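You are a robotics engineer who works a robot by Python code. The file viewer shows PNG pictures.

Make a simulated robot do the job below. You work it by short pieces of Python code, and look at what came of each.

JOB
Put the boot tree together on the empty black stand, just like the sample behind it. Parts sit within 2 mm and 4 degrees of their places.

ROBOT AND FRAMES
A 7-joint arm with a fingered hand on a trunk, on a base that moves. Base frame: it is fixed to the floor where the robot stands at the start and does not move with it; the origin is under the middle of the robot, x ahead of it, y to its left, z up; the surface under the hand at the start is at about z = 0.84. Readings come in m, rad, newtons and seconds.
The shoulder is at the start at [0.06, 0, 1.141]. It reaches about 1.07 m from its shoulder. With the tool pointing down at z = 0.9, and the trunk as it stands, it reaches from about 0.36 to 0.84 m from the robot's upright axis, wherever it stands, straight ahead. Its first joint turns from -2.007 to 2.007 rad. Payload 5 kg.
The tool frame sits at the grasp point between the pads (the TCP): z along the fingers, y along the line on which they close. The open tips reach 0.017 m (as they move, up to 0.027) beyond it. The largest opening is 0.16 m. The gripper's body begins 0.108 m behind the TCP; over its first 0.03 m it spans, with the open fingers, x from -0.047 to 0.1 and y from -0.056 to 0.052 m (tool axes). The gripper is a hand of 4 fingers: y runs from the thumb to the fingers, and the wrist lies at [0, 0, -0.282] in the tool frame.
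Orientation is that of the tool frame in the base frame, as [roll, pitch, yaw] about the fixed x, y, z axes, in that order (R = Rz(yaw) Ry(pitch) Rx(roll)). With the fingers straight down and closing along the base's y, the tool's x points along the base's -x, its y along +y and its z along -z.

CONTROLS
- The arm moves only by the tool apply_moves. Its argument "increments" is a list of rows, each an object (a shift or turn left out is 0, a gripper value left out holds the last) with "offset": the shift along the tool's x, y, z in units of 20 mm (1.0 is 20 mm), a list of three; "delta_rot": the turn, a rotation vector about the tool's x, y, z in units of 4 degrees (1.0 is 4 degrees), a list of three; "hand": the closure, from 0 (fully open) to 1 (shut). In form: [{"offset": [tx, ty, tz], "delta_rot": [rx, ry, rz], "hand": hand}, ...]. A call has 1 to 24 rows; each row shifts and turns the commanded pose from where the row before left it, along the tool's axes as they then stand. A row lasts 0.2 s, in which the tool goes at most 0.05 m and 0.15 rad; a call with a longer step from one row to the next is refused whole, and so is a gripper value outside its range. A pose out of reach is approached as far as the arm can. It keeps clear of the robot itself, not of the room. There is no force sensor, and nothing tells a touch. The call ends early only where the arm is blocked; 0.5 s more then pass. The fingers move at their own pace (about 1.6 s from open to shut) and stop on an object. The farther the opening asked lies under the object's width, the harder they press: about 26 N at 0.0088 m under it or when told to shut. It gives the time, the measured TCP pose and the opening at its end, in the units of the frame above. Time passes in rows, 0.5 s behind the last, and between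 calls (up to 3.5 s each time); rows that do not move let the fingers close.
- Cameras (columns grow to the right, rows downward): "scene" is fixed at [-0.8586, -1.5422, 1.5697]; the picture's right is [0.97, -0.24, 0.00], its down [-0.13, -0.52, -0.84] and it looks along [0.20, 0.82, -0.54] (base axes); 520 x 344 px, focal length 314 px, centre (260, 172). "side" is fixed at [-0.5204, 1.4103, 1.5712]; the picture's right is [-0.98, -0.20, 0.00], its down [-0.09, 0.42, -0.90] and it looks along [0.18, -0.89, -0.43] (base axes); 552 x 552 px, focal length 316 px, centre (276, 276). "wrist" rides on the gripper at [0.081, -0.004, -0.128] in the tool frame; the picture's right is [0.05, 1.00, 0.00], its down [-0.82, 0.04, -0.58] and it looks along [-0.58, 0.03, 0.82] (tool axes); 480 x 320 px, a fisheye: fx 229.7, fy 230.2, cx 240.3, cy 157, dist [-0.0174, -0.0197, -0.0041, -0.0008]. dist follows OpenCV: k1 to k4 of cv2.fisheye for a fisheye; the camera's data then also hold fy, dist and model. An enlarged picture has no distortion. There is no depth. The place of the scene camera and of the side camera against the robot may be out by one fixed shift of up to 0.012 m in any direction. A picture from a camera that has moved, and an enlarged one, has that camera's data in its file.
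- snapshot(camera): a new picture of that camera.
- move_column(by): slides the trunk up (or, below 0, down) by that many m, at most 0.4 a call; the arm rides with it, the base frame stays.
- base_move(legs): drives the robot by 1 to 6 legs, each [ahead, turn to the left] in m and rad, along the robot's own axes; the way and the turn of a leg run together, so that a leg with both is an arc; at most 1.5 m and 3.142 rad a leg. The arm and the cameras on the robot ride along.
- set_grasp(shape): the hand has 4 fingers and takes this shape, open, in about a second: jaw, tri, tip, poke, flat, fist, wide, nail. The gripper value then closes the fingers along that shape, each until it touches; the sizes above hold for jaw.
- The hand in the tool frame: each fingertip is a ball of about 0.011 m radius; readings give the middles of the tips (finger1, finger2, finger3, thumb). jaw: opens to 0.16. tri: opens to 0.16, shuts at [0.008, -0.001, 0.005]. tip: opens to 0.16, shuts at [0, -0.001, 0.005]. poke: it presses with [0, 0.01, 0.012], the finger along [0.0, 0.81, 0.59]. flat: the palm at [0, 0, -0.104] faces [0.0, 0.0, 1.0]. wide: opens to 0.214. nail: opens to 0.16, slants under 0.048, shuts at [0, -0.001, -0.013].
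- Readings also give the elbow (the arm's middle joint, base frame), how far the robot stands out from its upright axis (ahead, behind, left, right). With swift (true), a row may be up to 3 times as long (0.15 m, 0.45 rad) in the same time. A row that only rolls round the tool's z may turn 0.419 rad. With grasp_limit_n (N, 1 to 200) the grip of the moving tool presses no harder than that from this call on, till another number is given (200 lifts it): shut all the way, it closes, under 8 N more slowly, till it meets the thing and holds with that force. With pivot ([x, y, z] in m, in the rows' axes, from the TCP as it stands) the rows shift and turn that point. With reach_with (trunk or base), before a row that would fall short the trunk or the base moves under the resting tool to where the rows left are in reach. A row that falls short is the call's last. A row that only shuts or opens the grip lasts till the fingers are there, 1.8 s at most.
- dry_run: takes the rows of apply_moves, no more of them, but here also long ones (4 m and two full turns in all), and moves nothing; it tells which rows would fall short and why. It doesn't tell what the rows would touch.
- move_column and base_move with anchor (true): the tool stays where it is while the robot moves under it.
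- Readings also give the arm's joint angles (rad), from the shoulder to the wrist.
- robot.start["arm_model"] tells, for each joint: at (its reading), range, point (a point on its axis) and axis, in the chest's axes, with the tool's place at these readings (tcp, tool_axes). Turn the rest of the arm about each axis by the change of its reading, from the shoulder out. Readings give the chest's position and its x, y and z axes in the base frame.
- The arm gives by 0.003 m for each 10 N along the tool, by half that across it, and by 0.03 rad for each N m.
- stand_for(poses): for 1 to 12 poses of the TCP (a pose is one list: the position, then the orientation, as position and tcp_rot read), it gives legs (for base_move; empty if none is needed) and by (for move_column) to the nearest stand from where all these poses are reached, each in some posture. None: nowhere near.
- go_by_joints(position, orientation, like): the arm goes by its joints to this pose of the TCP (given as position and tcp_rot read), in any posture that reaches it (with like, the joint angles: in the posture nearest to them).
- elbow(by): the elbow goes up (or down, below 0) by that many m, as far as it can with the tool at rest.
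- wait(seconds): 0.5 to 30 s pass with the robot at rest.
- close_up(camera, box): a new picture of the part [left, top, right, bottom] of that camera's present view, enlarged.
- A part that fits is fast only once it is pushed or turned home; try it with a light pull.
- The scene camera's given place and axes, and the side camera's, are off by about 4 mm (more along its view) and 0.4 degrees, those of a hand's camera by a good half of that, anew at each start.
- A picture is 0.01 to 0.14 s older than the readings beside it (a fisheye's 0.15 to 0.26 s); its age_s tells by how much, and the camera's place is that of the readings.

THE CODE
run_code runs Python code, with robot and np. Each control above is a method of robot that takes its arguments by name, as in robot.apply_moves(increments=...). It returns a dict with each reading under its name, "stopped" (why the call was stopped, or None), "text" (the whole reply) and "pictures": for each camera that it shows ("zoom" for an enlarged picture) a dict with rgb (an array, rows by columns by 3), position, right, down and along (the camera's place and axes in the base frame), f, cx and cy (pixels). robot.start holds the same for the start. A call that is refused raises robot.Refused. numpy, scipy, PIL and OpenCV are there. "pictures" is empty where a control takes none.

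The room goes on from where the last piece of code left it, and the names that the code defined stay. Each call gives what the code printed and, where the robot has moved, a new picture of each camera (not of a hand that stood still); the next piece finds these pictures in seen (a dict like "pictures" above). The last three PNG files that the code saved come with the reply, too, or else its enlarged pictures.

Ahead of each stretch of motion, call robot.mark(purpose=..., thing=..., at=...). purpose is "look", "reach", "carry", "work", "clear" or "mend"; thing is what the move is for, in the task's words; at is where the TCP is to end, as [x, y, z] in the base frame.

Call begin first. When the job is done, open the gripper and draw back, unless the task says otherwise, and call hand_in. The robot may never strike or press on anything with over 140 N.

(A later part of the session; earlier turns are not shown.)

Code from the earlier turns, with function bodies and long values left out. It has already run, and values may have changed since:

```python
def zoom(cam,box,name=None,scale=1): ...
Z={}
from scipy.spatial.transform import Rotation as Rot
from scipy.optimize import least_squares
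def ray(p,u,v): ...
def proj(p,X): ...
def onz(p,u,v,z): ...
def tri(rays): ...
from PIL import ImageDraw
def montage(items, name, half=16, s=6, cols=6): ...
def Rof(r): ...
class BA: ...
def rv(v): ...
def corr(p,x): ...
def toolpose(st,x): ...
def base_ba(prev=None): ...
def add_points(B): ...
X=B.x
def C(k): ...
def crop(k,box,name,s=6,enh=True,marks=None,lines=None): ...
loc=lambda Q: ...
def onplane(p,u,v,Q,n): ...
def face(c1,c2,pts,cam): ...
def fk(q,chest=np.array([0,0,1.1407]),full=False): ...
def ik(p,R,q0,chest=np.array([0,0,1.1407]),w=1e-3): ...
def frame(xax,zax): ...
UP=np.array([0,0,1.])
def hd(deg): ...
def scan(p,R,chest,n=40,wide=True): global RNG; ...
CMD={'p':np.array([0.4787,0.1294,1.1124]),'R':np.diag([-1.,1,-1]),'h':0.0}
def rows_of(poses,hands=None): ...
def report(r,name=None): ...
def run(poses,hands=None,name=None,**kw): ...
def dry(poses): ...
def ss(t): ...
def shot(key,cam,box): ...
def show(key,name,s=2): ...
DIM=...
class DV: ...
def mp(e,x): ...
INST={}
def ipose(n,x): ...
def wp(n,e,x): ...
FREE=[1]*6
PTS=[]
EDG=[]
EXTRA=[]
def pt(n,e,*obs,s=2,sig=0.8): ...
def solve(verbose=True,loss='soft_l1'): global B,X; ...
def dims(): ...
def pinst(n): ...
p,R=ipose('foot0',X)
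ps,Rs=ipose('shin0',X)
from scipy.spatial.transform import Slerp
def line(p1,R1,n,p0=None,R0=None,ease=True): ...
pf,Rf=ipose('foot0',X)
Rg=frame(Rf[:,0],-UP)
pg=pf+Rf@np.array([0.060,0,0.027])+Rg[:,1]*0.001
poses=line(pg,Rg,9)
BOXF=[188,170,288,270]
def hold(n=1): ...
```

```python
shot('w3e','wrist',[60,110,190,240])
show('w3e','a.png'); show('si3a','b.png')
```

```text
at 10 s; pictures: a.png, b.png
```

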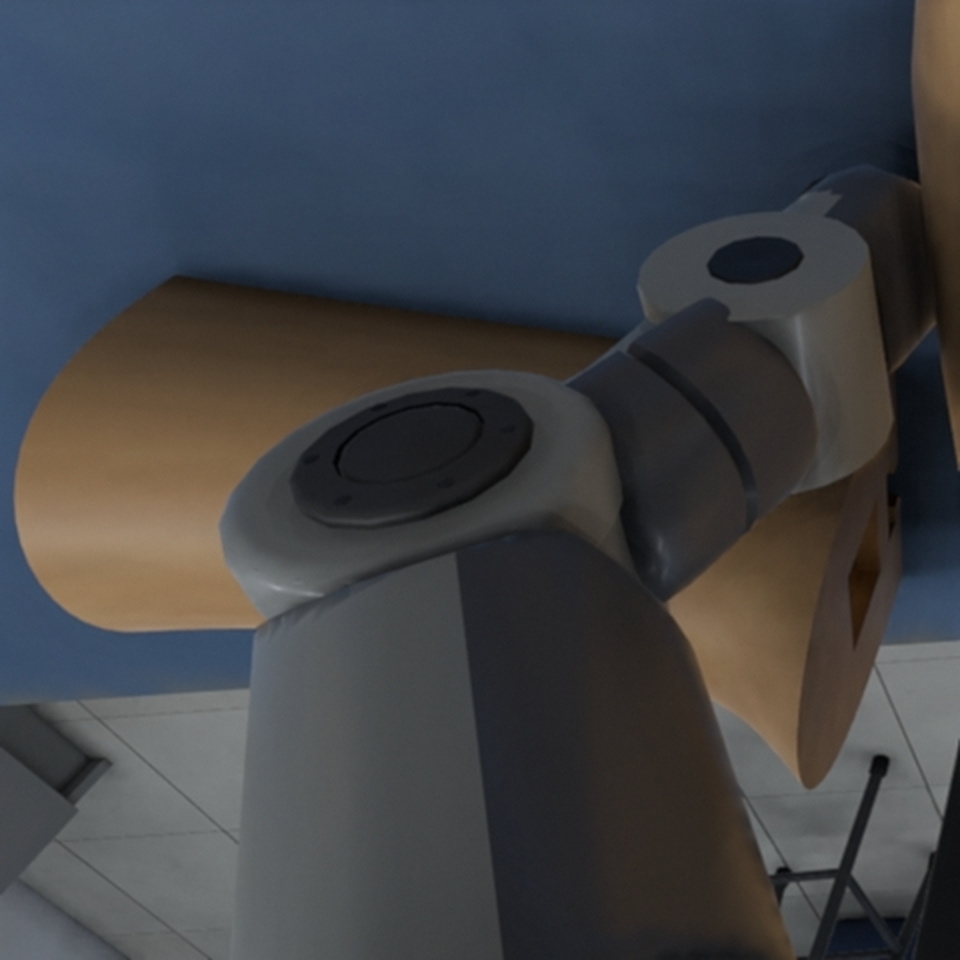

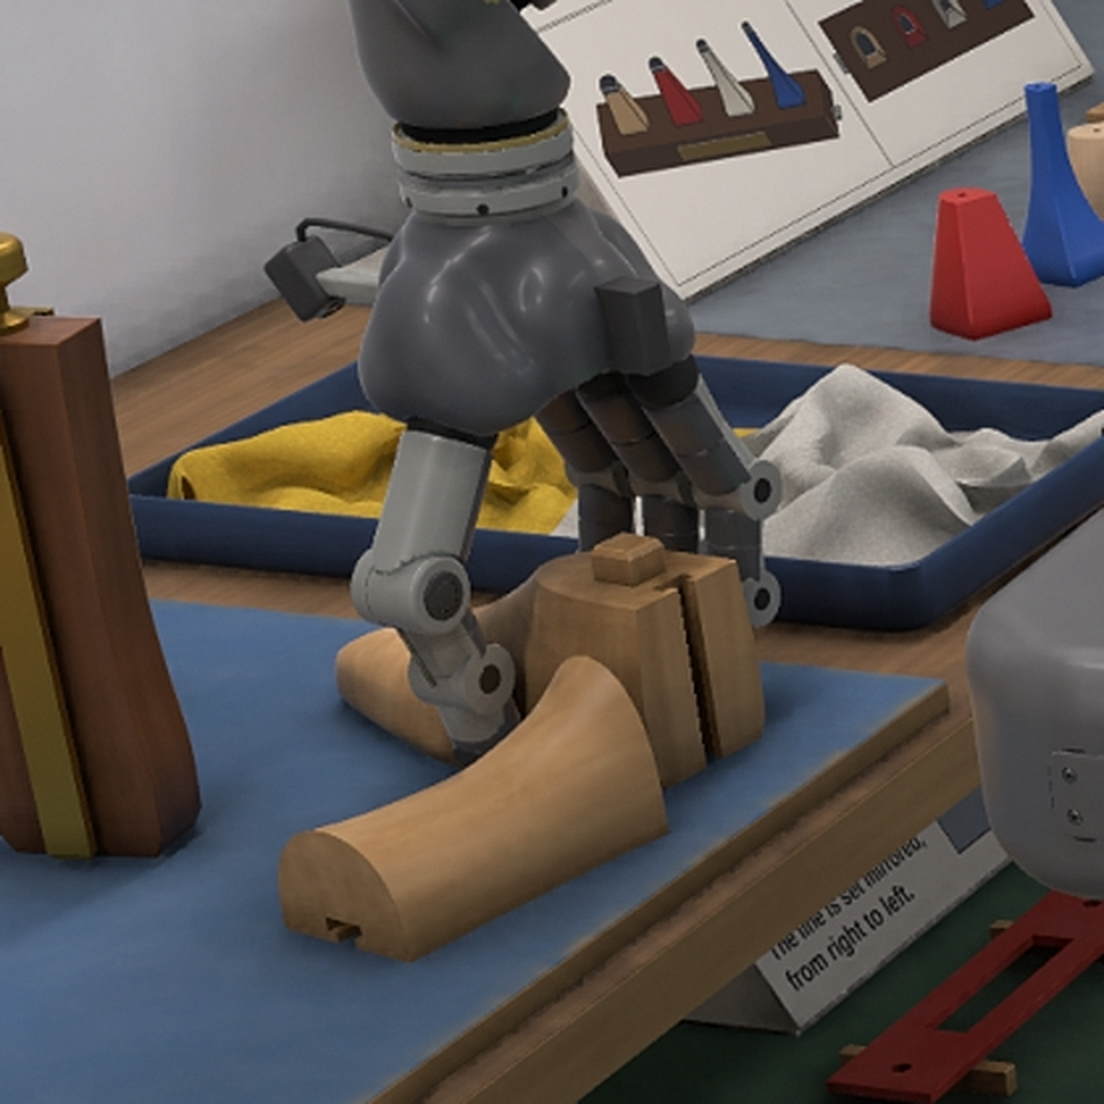

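```python
def cx(k): 
    return corr(Z[k],X)
T3,R3=toolpose('s3',X)
Q,e=tri([ray(C('si3a'),443/2,595/2),ray(C('sc3a'),297/2,357/2)]); print('thumb PIP',R3.T@(Q-T3),e)
Q,e=tri([ray(C('si3a'),762/2,488/2),ray(C('sc3a'),377/2,467/2)]); print('finger PIP',R3.T@(Q-T3),e)
Q,e=tri([ray(C('si3a'),762/2,598/2),ray(C('sc3a'),347/2,546/2)]); print('finger DIP',R3.T@(Q-T3),e)
for uv,xx in [((410,445),0.0155),((221,525),0.0135),((620,490),0.0135),((755,260),0.0135),((640,285),0.0125),((868,250),0.0125)]:
    print(uv,R3.T@(onplane(C('w3e'),uv[0]/2,uv[1]/2,T3+R3[:,0]*xx,R3[:,0])-T3))
T2,R2=toolpose('s2',X); print('PIP at 99',R2.T@(onplane(C('w2b'),45/2,520/2,T2+R2[:,0]*0.0155,R2[:,0])-T2))
pk,Rk=ipose('key0',X)
for uv in [(0,345),(58,344),(75,450),(90,550),(110,650),(135,730),(160,810),(160,855)]:
    print('key edge',(Rk.T@(onplane(C('si3a'),uv[0]/2,uv[1]/2,pk+Rk[:,0]*0.0143,Rk[:,0])-pk)*1000).round(1))
for uv in [(80,300),(105,400),(130,500),(143,590),(147,660),(160,720)]:
    print('key far edge',(Rk.T@(onplane(C('si1'),uv[0]/2,uv[1]/2,pk+Rk[:,0]*0.0143,Rk[:,0])-pk)*1000).round(1))
ps,Rs=ipose('stand',X)
for e in ['kt,-sw,H','-kt,-sw,H','kt,-26,90','-kt,-26,90']: print(e,(Rs.T@(wp('key0',e,X)-ps)*1000).round(1))
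```

```text
thumb PIP [-0.0143 -0.0705 -0.057 ] [np.float64(0.00032167410967875705), np.float64(0.00032167410967887295)]
finger PIP [-0.0419  0.0653 -0.0552] [np.float64(0.0007348128664390842), np.float64(0.0007348128664392006)]
finger DIP [-0.0403  0.0582 -0.0139] [np.float64(0.000383050761509587), np.float64(0.00038305076150959243)]
(410, 445) [ 0.0155 -0.0693 -0.0578]
(221, 525) [ 0.0135 -0.08   -0.066 ]
(620, 490) [ 0.0135 -0.0511 -0.0603]
(755, 260) [ 0.0135 -0.0527 -0.0219]
(640, 285) [ 0.0125 -0.0639 -0.0267]
(868, 250) [ 0.0125 -0.0413 -0.0169]
PIP at 99 [ 0.0155 -0.0731 -0.0602]
key edge [ 14.3   9.5 189.5]
key edge [ 14.3  30.2 190.5]
key edge [ 14.3  28.3 152.8]
key edge [ 14.3  26.1 116.6]
key edge [14.3 25.7 79.7]
key edge [14.3 28.6 49.9]
key edge [14.3 31.7 19.6]
key edge [14.3 28.1  2.2]
key far edge [ 14.3 -27.7 155.9]
key far edge [ 14.3 -26.9 122.3]
key far edge [ 14.3 -26.   88.2]
key far edge [ 14.3 -28.5  56.9]
key far edge [ 14.3 -32.6  32.1]
key far edge [ 14.3 -32.8  10.7]
kt,-sw,H [ -3.6  80.7 179.2]
-kt,-sw,H [-31.9  76.3 179.2]
kt,-26,90 [-4.2 84.3 79. ]
-kt,-26,90 [-32.5  79.9  79. ]
at 10 s; pictures: none, as the robot has not moved
```

```python
pg2=CMD['p']+CMD['R'][:,0]*0.014-UP*0.0015
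robot.mark(purpose='mend',thing='foot of the boot tree',at=[float(a) for a in pg2])
poses=hold(1)+line(pg2,CMD['R'],3)+[(pg2,CMD['R'].copy())]*2
r=run(poses,[0.46,0.46,0.46,0.46,0.46,1.0],'s4')
BOXF=[188,185,288,285]
shot('w4c','wrist',BOXF); shot('w4d','wrist',[170,0,310,140]); shot('sc4a','scene',[400,70,487,127]); shot('si4a','side',[125,215,195,285])
show('w4c','a.png'); show('si4a','b.png'); show('sc4a','c.png')
```

```text
t 12.9 stopped None pos [0.4855, -0.1393, 0.8762] meas-cmd mm [-1.  -0.3  0. ] mrad [ 0.2 -2.1 -2.2] open 0.0702
 q [-0.103, 0.508, -0.482, 2.126, 0.234, 0.695, 0.927] elbow [0.2793, 0.0054, 1.4636] chest [0.0001, -0.0001, 1.1411]
 tips [[0.0297, 0.0421, 0.0072], [0.0, 0.0442, 0.0058], [-0.03, 0.0434, 0.0057], [-0.0006, -0.0502, 0.0036]]
 fk-cmd [-1.  -0.7 -0.4] [ 1.2  0.7 -2.1]
at 13 s; pictures: scene, wrist, side, a.png, b.png, c.png
```

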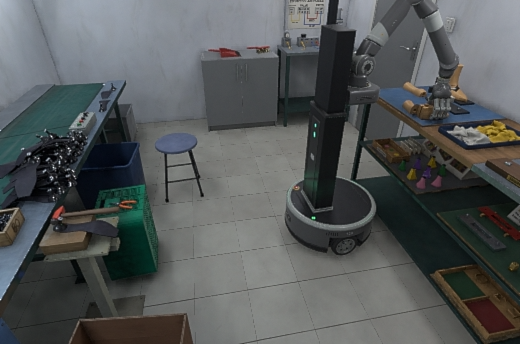

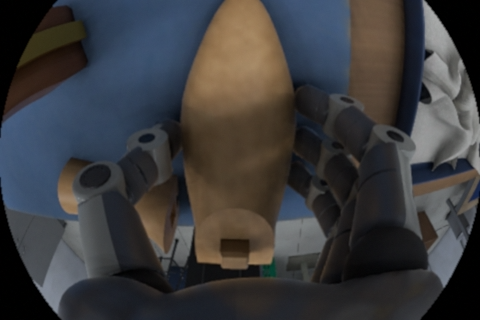

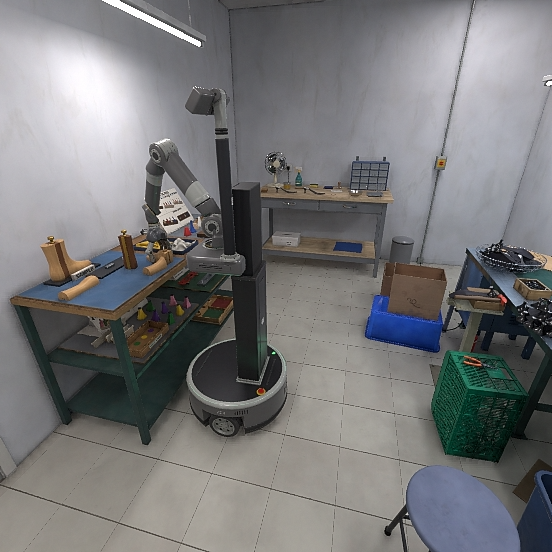

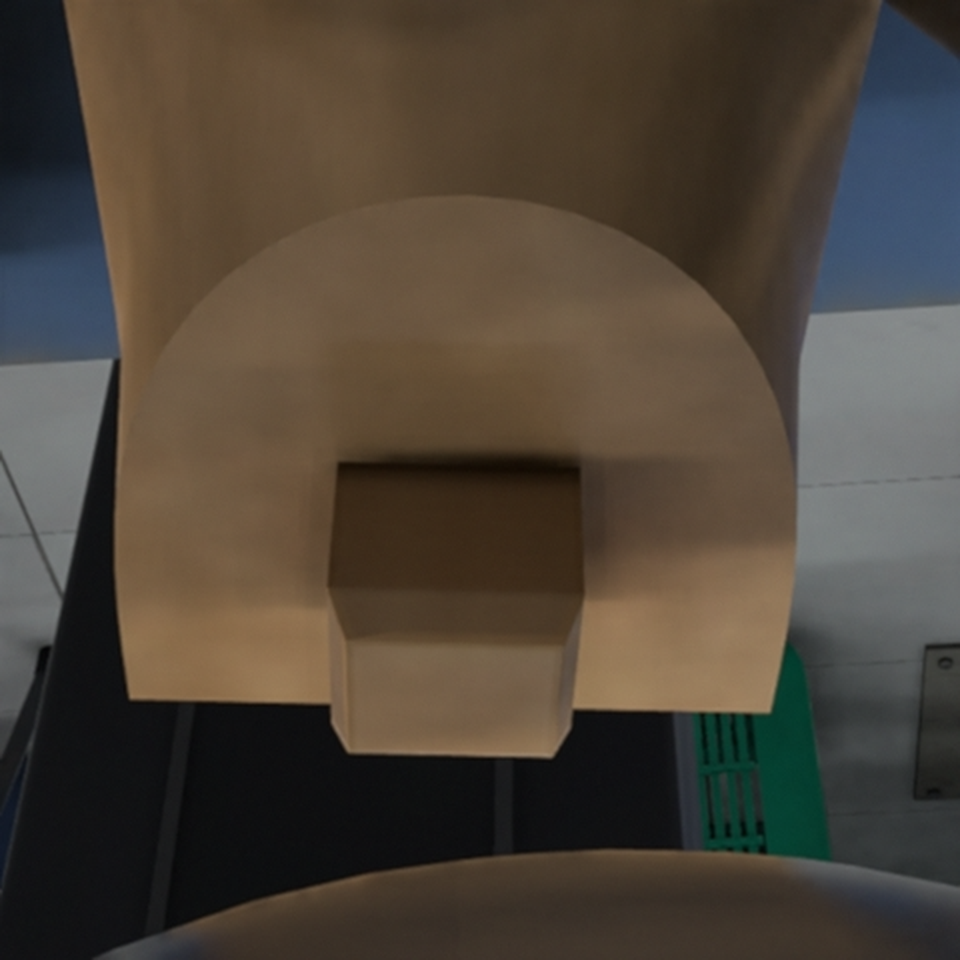

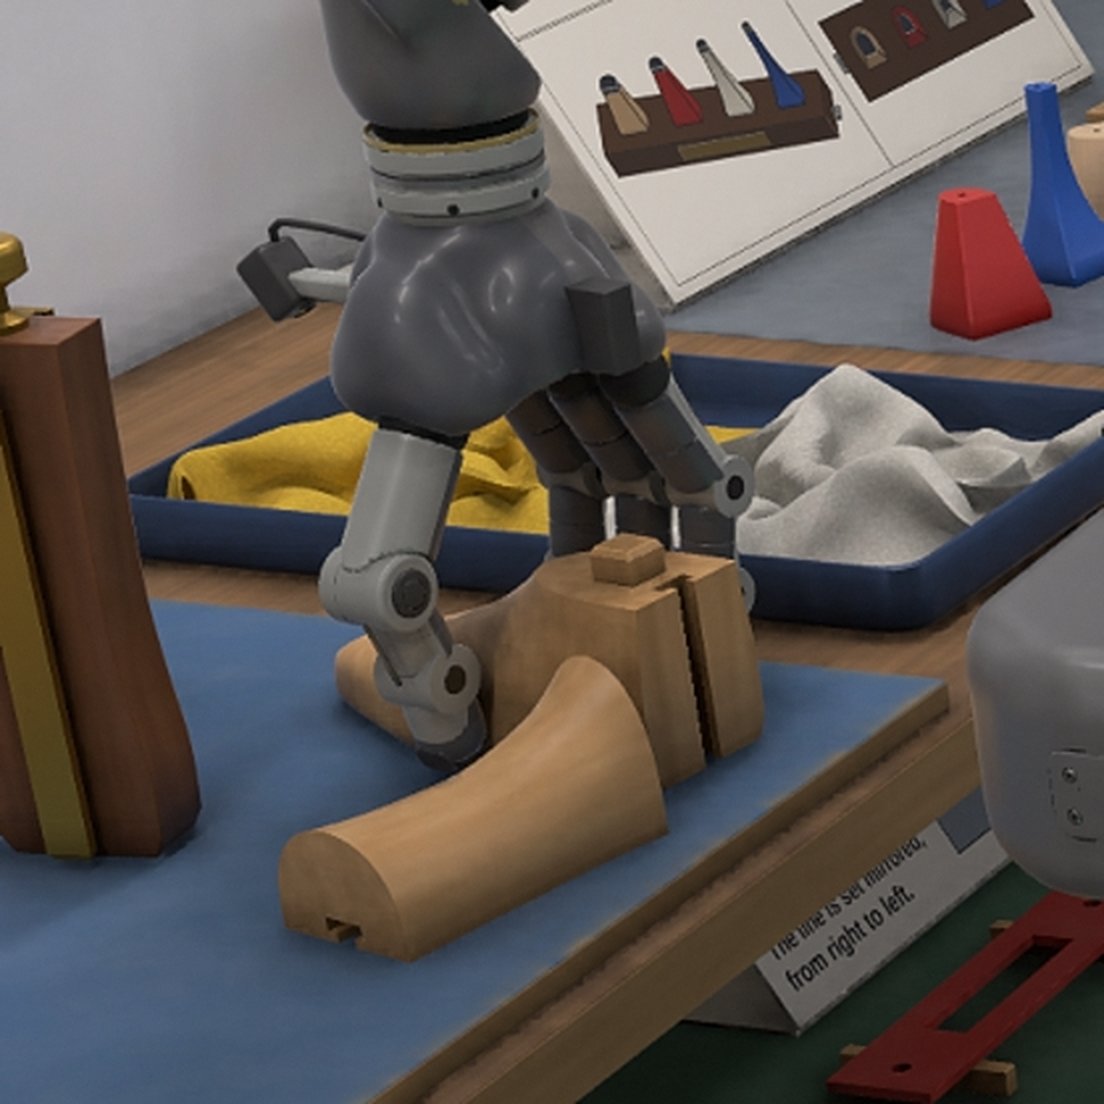

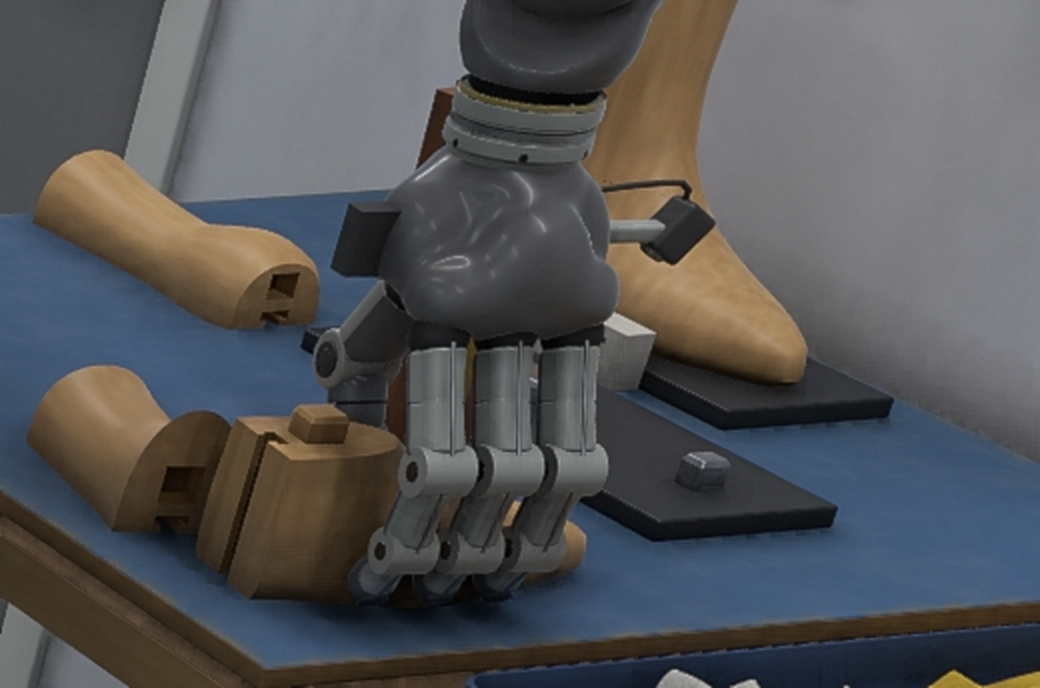

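```python
from scipy.interpolate import PchipInterpolator
def hand_spheres(op):
    S=[]; ty=op/2+0.011
    pip=np.interp(op,[0.02,0.055,0.066,0.1,0.16],[0.055,0.065,0.067,0.072,0.074])
    dip=np.interp(op,[0.0,0.066,0.16],[0.025,0.057,0.086])
    for xs,sg,rr,ex in (([.03,0,-.03],1,0.0125,0),([0],-1,0.0145,0.003)):
        for x0 in xs:
            ch=np.array([[x0,sg*0.035,-0.108],[x0,sg*(pip+ex),-0.057],[x0,sg*dip,-0.018],[x0,sg*ty,0.006]])
            for a,b,r in((0,1,rr),(1,2,rr-0.001),(2,3,0.0115)):
                for t in np.linspace(0,1,5): S.append([*(ch[a]+(ch[b]-ch[a])*t),r])
            for dx in(-.005,.005): S.append([ch[1][0]+dx,ch[1][1],ch[1][2],rr])
    for x0 in(-.025,0,.025):
        for y0 in(-.03,0,.028): S.append([x0,y0,-0.128,0.026])
    S+= [[0,0,-0.15,.04],[0,0,-0.19,.035],[0,0,-0.23,.045],[0,0,-0.28,.05],[0.0897,-0.005,-0.141,0.02],[0.06,-0.005,-0.138,0.012],[0.075,0,-0.16,0.012],[-0.052,0,-0.14,0.018]]
    return np.array(S)
def boxd(Pw,box):
    p,R,lo,hi=box; q=(Pw-p)@R; d=np.maximum(np.array(lo)-q,q-np.array(hi)); return np.linalg.norm(np.maximum(d,0),axis=1)+np.minimum(d.max(1),0)
def obst():
    O={}
    O['key']=[(*ipose('key0',X),[-.0145,-.033,0],[.0145,.033,.06]),(*ipose('key0',X),[-.0145,-.0275,.06],[.0145,.0275,.15]),(*ipose('key0',X),[-.0145,-.03,.15],[.0145,.03,.19]),(*ipose('key0',X),[-.0235,-.008,0],[.0235,.008,.19]),(*ipose('key0',X),[-.014,-.014,.19],[.014,.014,.216])]
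    O['sample']=[(*ipose('sastand',X),[-.125,-.034,0],[.0,.034,.22]),(*ipose('sastand',X),[0,-.038,0],[.125,.038,.07]),(*ipose('sastand',X),[-.14,-.05,-.01],[.14,.05,0]),(*ipose('sastand',X),[-.062,-.067,-.01],[.08,-.05,.021])]
    O['stand']=[(*ipose('stand',X),[-.14,-.05,-.011],[.14,.05,0])]
    O['pegs']=[(*ipose('stand',X),[-.013,-.01,0],[.043,.01,.015]),(*ipose('stand',X),[-.111,-.008,0],[-.095,.008,.015])]
    O['shin']=[(*ipose('shin0',X),[0,-.03,0],[.045,.03,.12]),(*ipose('shin0',X),[0,-.027,0],[.064,.027,.04])]
    O['heel']=[(*ipose('heel0',X),[-.047,-.033,0],[0,.033,.19])]
    O['tray']=[(np.zeros(3),np.eye(3),[0.39,-0.52,0.84],[0.72,-0.245,0.905])]
    O['table']=[(np.zeros(3),np.eye(3),[0.35,-1,0.8],[0.95,0.45,0.8507])]
    return O
def clear(poses,op,O,held=None,skip=()):
    S=hand_spheres(op); out={}
    dense=[]; p0,R0=CMD['p'],CMD['R']
    for p,R in poses: dense+=line(p,R,3,p0,R0,False); p0,R0=p,R
    for i,(p,R) in enumerate(dense):
        for nm,SS in(('hand',S),('held',held)):
            if SS is None: continue
            Pw=p+SS[:,:3]@R.T
            for k,bs in O.items():
                if k in skip: continue
                d=min((boxd(Pw,b)-SS[:,3]).min() for b in bs)
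                if d<out.get((nm,k),(9,))[0]: out[(nm,k)]=(d,i//3)
    print('; '.join(f'{a}-{b} {d*1000:.0f}@{i}' for (a,b),(d,i) in out.items() if d<0.06))
def boxpts(lo,hi,st=0.008):
    g=np.meshgrid(*[np.linspace(a,b,max(2,int((b-a)/st)+1)) for a,b in zip(lo,hi)]); return np.stack([a.ravel() for a in g],1)
def heldpts(pts,p,R,T,Rt): return np.c_[((p+pts@R.T)-T)@Rt,np.zeros(len(pts))]
def spline(W,n,ease=True):
    # W: list of (t,p,R); rotation interpolated piecewise
    W=[(0,CMD['p'],CMD['R'])]+W; ts=[w[0] for w in W]
    f=PchipInterpolator(ts,np.array([w[1] for w in W])); sl=Slerp(ts,Rot.from_matrix([w[2] for w in W]))
    out=[]
    for i in range(1,n+1):
        u=i/n; t=ts[-1]*((0.5*u+0.5*ss(u)) if ease else u); out.append((f(t),sl(min(t,ts[-1])).as_matrix()))
    return out
O=obst(); footpts=np.r_[boxpts([0,-.036,0],[.07,.036,.083]),boxpts([.07,-.036,0],[.125,.036,.058]),boxpts([.125,-.025,0],[.172,.025,.038])]
HF=heldpts(footpts,*ipose('foot0',X),CMD['p'],CMD['R'])
Dn=lambda a:frame(hd(a),-UP)
A=spline([(0.25,[0.495,-0.142,0.912],Dn(-11.8)),(0.6,[0.56,-0.155,0.935],Dn(-6)),(1,[0.645,-0.155,0.935],Dn(8))],11)
clear(A,0.07,O,HF); dry(A)
robot.mark(purpose='carry',thing='foot of the boot tree',at=[0.703,0.024,0.887])
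r=run(A,None,'s5')
shot('w5a','wrist',[70,0,230,130]); shot('w5c','wrist',BOXF)
show('w5a','a.png'); show('w5c','b.png')
```

```text
hand-key 30@7; hand-stand 56@10; hand-pegs 60@10; hand-shin 32@0; hand-tray 29@0; hand-table 11@0; held-stand 45@5; held-pegs 33@10; held-shin 17@0; held-tray 45@10; held-table 3@0
max step 0.026654075883899803 0.06379434117920672 11
every row is in reach
fingertips at the last pose, as now bent (base frame): [[0.681, -0.192, 0.928], [0.651, -0.198, 0.929], [0.621, -0.202, 0.929], [0.638, -0.105, 0.931]]
t 15.6 stopped None pos [0.6446, -0.1553, 0.9348] meas-cmd mm [-0.4 -0.3 -0.2] mrad [-5.   2.3 -0.6] open 0.0664
 q [-0.03, 0.696, -0.41, 1.562, 0.016, 1.11, 0.651] elbow [0.3357, -0.0066, 1.4141] chest [0.0003, -0.0002, 1.1411]
 tips [[0.0299, 0.0402, 0.0061], [-0.0004, 0.0427, 0.0063], [-0.031, 0.043, 0.0063], [-0.0003, -0.0479, 0.004]]
 fk-cmd [ 0.4 -1.1  0.2] [-3.3 -1.6 -0.8]
at 16 s; pictures: scene, wrist, side, a.png, b.png
```

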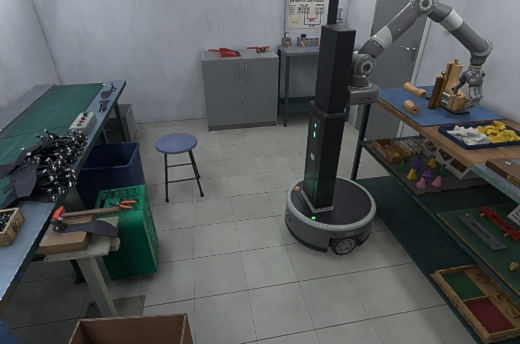

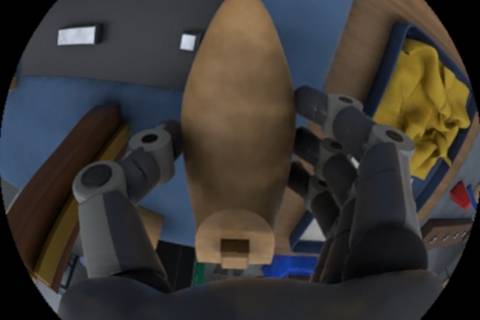

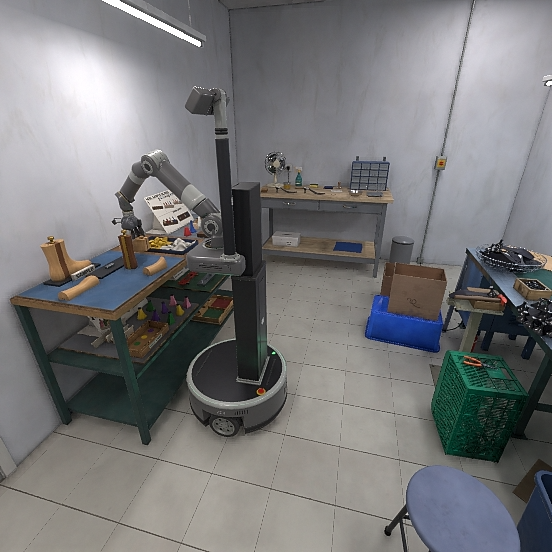

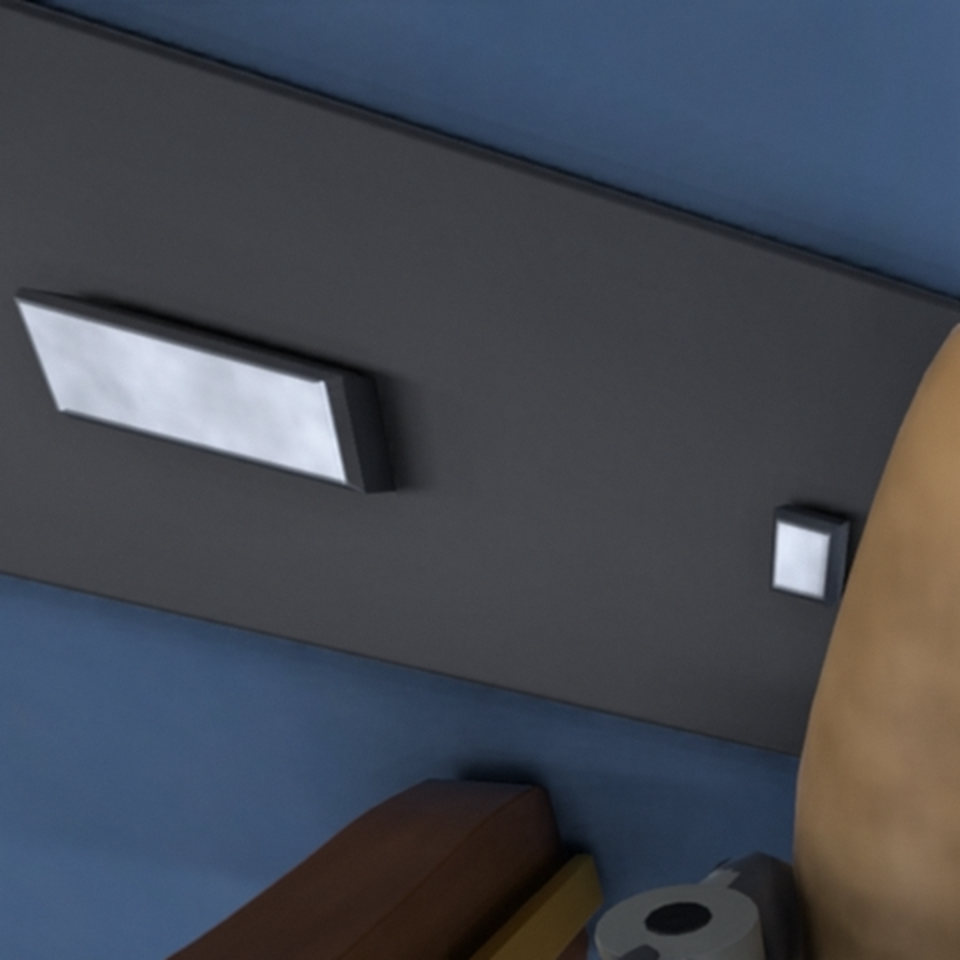

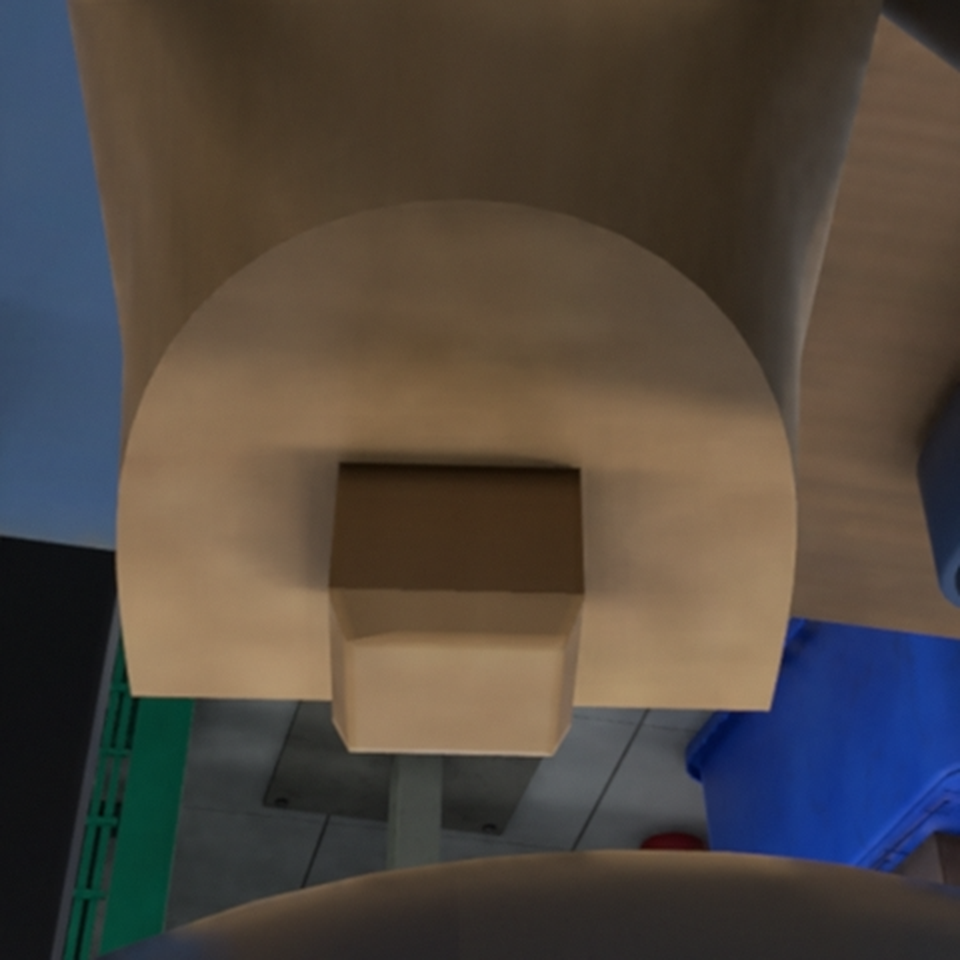

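```python
shot('w5p','wrist',[52,10,112,65]); shot('w5q','wrist',[150,5,225,80]); shot('w5d','wrist',[170,0,310,140]); shot('w5k','wrist',[10,190,100,300])
shot('sc5a','scene',[420,65,507,122]); shot('si5a','side',[80,215,172,307]); shot('si5b','side',[30,225,122,317])
show('w5p','a.png'); show('w5q','b.png'); show('sc5a','c.png')
```

```text
at 16 s; pictures: a.png, b.png, c.png
```

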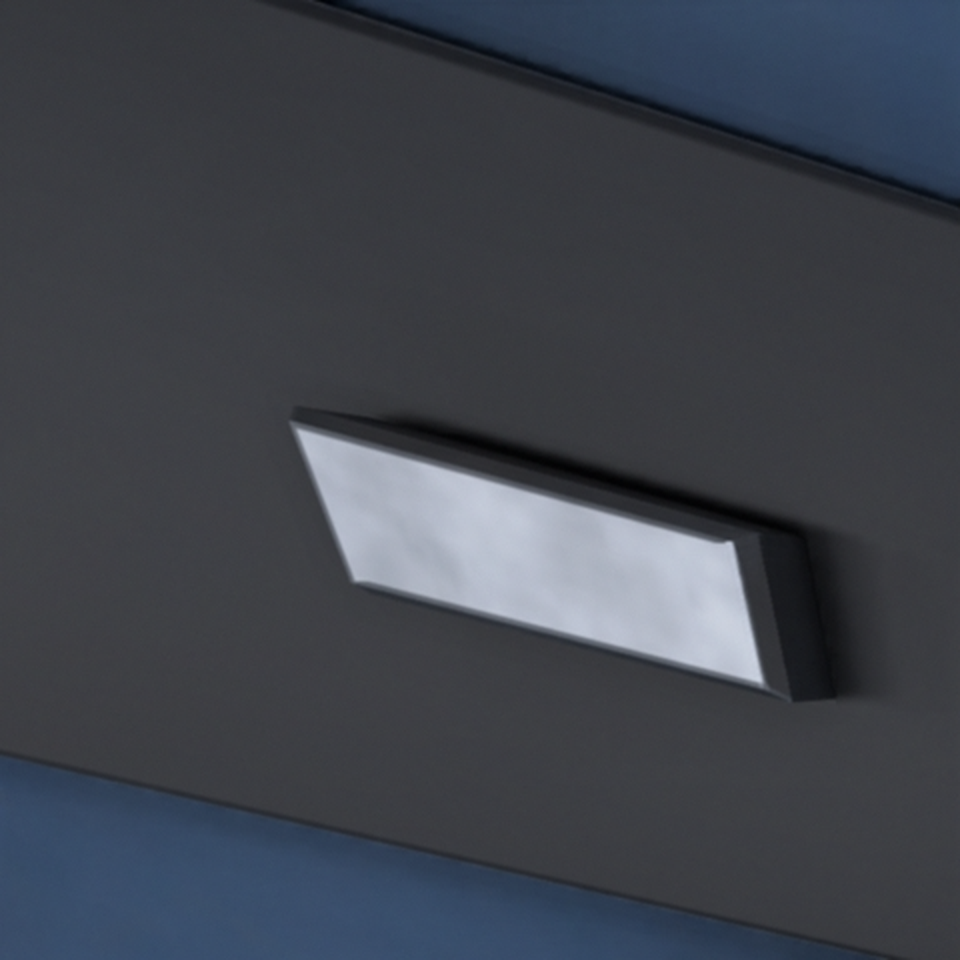

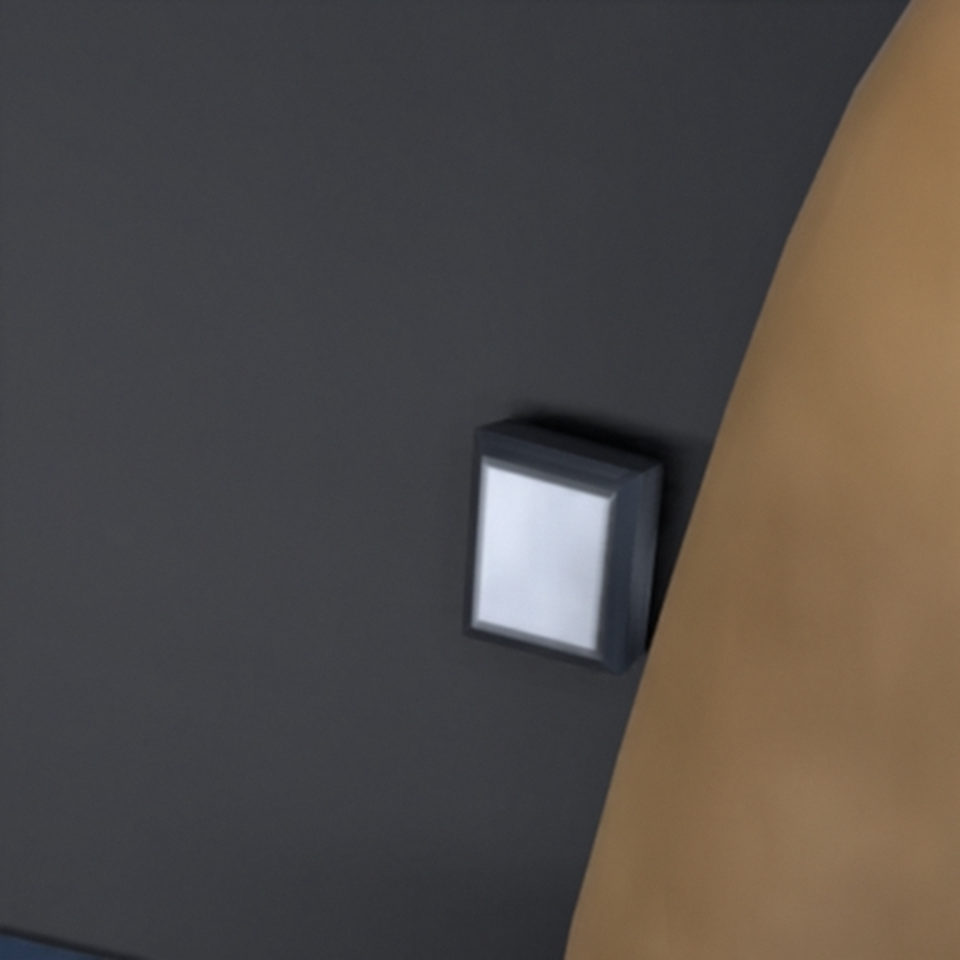

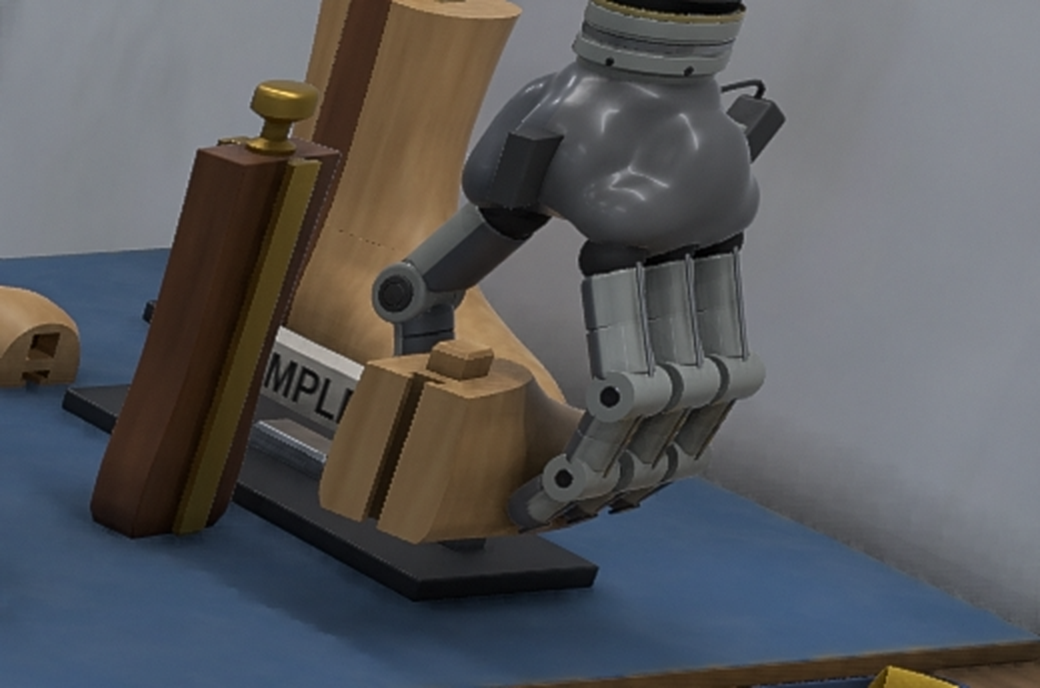

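```python
from scipy.ndimage import map_coordinates, gaussian_filter
def ipose(n,x):
    if '@' in n:
        b,st=n.split('@'); T,Rt=toolpose(st,x); p,R=ipose(b,x); return T+Rt@p,Rt@R
    p,R,_=INST[n]; e=x['I '+n]; return p+e[3:],rv(e[:3])@R
def newinst(n,p,R,sg=FREE):
    INST[n]=(np.array(p),np.array(R),sg); X['I '+n]=np.zeros(6)
def newdim(**k):
    for a,b in k.items(): DIM[a]=b; X['D '+a]=np.array([float(b)])
def findedge(n,e1,e2,c,t0=0.1,t1=0.9,w=3.0,sig=0.35,add=True,minn=4):
    p=C(c); A,Bp=wp(n,e1,X),wp(n,e2,X)
    q=proj(p,A+np.linspace(t0,t1,200)[:,None]*(Bp-A)); H,W=p['rgb'].shape[:2]
    q=q[(q[:,0]>w+2)&(q[:,0]<W-w-2)&(q[:,1]>w+2)&(q[:,1]<H-w-2)]
    if len(q)<2: return None
    a,b=q[0],q[-1]; L=np.linalg.norm(b-a); d=(b-a)/L; nr=np.array([-d[1],d[0]])
    if 'lg' not in Z[c]: Z[c]['lg']=np.sqrt(Z[c]['rgb'].astype(np.float32)+1)
    im=Z[c]['lg']; m=int(np.clip(L/5,minn,24)); s=np.arange(-w-1.5,w+1.51,0.25); out=[]
    for j in range(m):
        ts=np.linspace(j/m,(j+1)/m,max(3,int(L/m)))*L
        G=a+ts[:,None,None]*d+s[None,:,None]*nr
        pr=np.stack([map_coordinates(im[:,:,k],[G[...,1]-.5,G[...,0]-.5],order=1,mode='nearest').mean(0) for k in range(3)],1)
        g=np.linalg.norm(np.gradient(gaussian_filter(pr,(2,0)),axis=0),axis=1); i=6+np.argmax(g[6:-6])
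        den=g[i-1]-2*g[i]+g[i+1]; o=s[i]+(0.25*0.5*(g[i-1]-g[i+1])/den if den<0 and g[i]>=max(g[i-1],g[i+1]) else 0)
        out.append((ts.mean(),o))
    out=np.array(out); o=least_squares(lambda v:v[0]+v[1]*(out[:,0]/L-.5)-out[:,1],[np.median(out[:,1]),0],loss='cauchy',f_scale=0.3)
    rms=np.median(np.abs(o.fun))*1.5; ts=np.array([0.2,0.8]); Q=a+(ts*L)[:,None]*d+(o.x[0]+o.x[1]*(ts-.5))[:,None]*nr
    if add and rms<0.7:
        EDG[:]=[e for e in EDG if e[:4]!=(n,e1,e2,c)]; EDG.append((n,e1,e2,c,Q,max(sig,rms)))
    return round(o.x[0],1),round(o.x[1],1),round(rms,2)
def edges(c,n,L,**k):
    print(c,n,[findedge(n,*e[:2],c,*e[2:],**k) for e in L])
def overlay(c,name,box=None,s=2,insts=(),enh=True):
    H,W=Z[c]['rgb'].shape[:2]; box=box or (0,0,W,H)
    im=crop(c,box,None,s,enh,lines=[((255,0,255),[wp(n,a,X),wp(n,b,X)]) for n,ws in insts for a,b in ws]); d=ImageDraw.Draw(im); o=np.array(box[:2])
    for n,e1,e2,cc,Q,sg in EDG:
        if cc==c:
            for a in (Q-o)*s: d.ellipse([a[0]-2,a[1]-2,a[0]+2,a[1]+2],outline=(0,255,255))
    for n,e,cc,u,v,sg in PTS:
        if cc==c: a=(np.array([u,v])-o)*s; d.ellipse([a[0]-2,a[1]-2,a[0]+2,a[1]+2],outline=(255,0,0))
    if name: im.save(name)
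    return im
def loop(*a): return [(a[i],a[(i+1)%len(a)]) for i in range(len(a))]
def rect(x0,x1,w,z): return loop(f'{x0},{w},{z}',f'{x1},{w},{z}',f'{x1},-({w}),{z}',f'{x0},-({w}),{z}')
newdim(cz=3.0,cs=1.4)
WST=rect('-sL','sL','sW','0')+rect('lx0','lx1','lw','0')+rect('lx0+cs','lx1-cs','lw-cs','lh')+rect('px0','px1','pw','0')+rect('px0+cs','px1-cs','pw-cs','lh')
PTS[:]=[(n,e.replace('+c','+cs').replace('-c','-cs') if n=='stand' else e,c,u,v,sg) for n,e,c,u,v,sg in PTS if not(n=='stand' and e=='-sL,sW,0') and not(e=='0,-fb,0' and c=='sc1')]
for e,c,u,v in [('lx1-cs,-lw+cs,lh','w5p',291,422),('lx1-cs,lw-cs,lh','w5p',352,584),('lx0+cs,lw-cs,lh','w5p',766,688),('lx0+cs,-lw+cs,lh','w5p',733,537),('lx0,lw,0','w5p',836,697),('lx0,-lw,0','w5p',806,538),('lx0,lw,lh-cz','w5p',794,701),('lx0,-lw,lh-cz','w5p',760,533),('lx1,-lw,lh-cz','w5p',296,406),
 ('px1-cs,-pw+cs,lh','w5q',482,457),('px1-cs,pw-cs,lh','w5q',471,627),('px0+cs,pw-cs,lh','w5q',601,658),('px0+cs,-pw+cs,lh','w5q',615,491),('px0,-pw,0','w5q',664,464),('px1,-pw,0','w5q',511,419),('px1,-pw,lh-cz','w5q',476,429),('px1,pw,lh-cz','w5q',463,635),('px0,pw,lh-cz','w5q',622,673)]: pt('stand',e,(c,u,v),sig=1.2)
# held foot
T4,R4=toolpose('s4',{}); pf,Rf=ipose('foot0',X); newinst('footH',R4.T@(pf-T4),R4.T@Rf)
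for n,c,L in [('foot0','w2c',[(125,710),(823,726),(358,430),(622,435),(348,554),(630,560),(367,745),(594,751)]),('footH@s5','w5c',[(132,696),(770,710),(339,463),(580,468),(329,587),(584,593),(348,752),(553,757)])]:
    for e,(u,v) in zip(['0,fw,fh','0,-fw,fh','tx1,tw,fh','tx1,-tw,fh','tx1,tw,fh+th-cz','tx1,-tw,fh+th-cz','tx0+c,tw-c,fh+th','tx0+c,-tw+c,fh+th'],L): pt(n,e,(c,u,v))
pt('footH@s5','0,fw,fh',('sc5a',367,365)); pt('footH@s5','0,-fw,fh',('sc5a',461,397)); pt('footH@s5','0,-fb,0',('sc5a',417,541),sig=1.5)
EXTRA.append(('footH still on mat',lambda x:np.array([wp('footH@s4',e,x)[2]-x['zm'][0] for e in('10,25,0','10,-25,0','110,0,0')])/4e-4))
solve(); dims()
for n in ['stand','sastand','foot0','footH','footH@s4'][:4]: pinst(n)
overlay('w5a','a.png',insts=[('stand',WST)]); overlay('sc1','b.png',(140,80,520,310),3,insts=[('stand',WST),('sastand',WST[:4])]); overlay('w2','c.png',insts=[('stand',WST),('sastand',WST[:4])])
```

```text
cost 97.04976542892334 n 478 vars 146
  big stand -sL,-sW,0 si1 [-2.6  0. ]
  big footH@s5 0,-fw,fh sc5a [4.1 0.2]
sL=139.5(0.3), sW=49.3(0.3), sT=11.2(0.4), lx0=-12.1(0.4), lx1=42.5(0.5), lw=9.9(0.1), lh=13.8(0.4), c=1.3(0.1), px0=-110.0(0.6), px1=-96.0(0.5), pw=8.0(0.1), ph=13.0(3.0), fh=70.5(0.3), fw=26.9(0.1), fb=25.9(0.6), nw=4.3(0.1), nd=3.7(0.1), hw=8.3(0.1), hd=8.5(0.3), tx0=15.8(0.2), tx1=33.7(0.2), tw=8.9(0.1), th=12.8(0.1), H=190.3(0.4), sw=29.7(0.2), mx0=16.3(0.5), mx1=34.2(0.5), mw=9.0(0.3), bw=26.0(0.6), ox0=16.1(0.6), ox1=29.7(0.6), ow=8.2(0.4), kt=14.3(0.3), rw=8.1(0.2), rn=4.0(0.3), rd0=4.3(0.3), rd1=9.0(0.3), kx=-65.0(0.6), cz=3.0(0.1), cs=1.4(0.1)
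stand [0.7013 0.0005 0.8619] x [ 0.0509  0.9987 -0.    ] z [-0.  0.  1.] hdg x 87.08 z 91.40 sd [0.2 0.2 2.  0.6 0.6 0.7]
sastand [0.8457 0.1185 0.8615] x [-0.0526 -0.9986  0.    ] z [0. 0. 1.] hdg x -93.01 z 19.29 sd [0.2 0.2 3.1 1.  0.7 0.8]
foot0 [ 0.414  -0.1229  0.8504] x [ 0.9798 -0.2001  0.    ] z [-0. -0.  1.] hdg x -11.54 z -131.96 sd [0.2 0.2 2.7 0.5 0.5 0.6]
footH [-0.0742 -0.001   0.026 ] x [ 0.9999 -0.016  -0.0042] z [-0.0042 -0.001  -1.    ] hdg x -0.92 z -166.39 sd [3.1 3.3 3.2 0.7 0.5 0.6]
at 16 s; pictures: a.png, b.png, c.png
```

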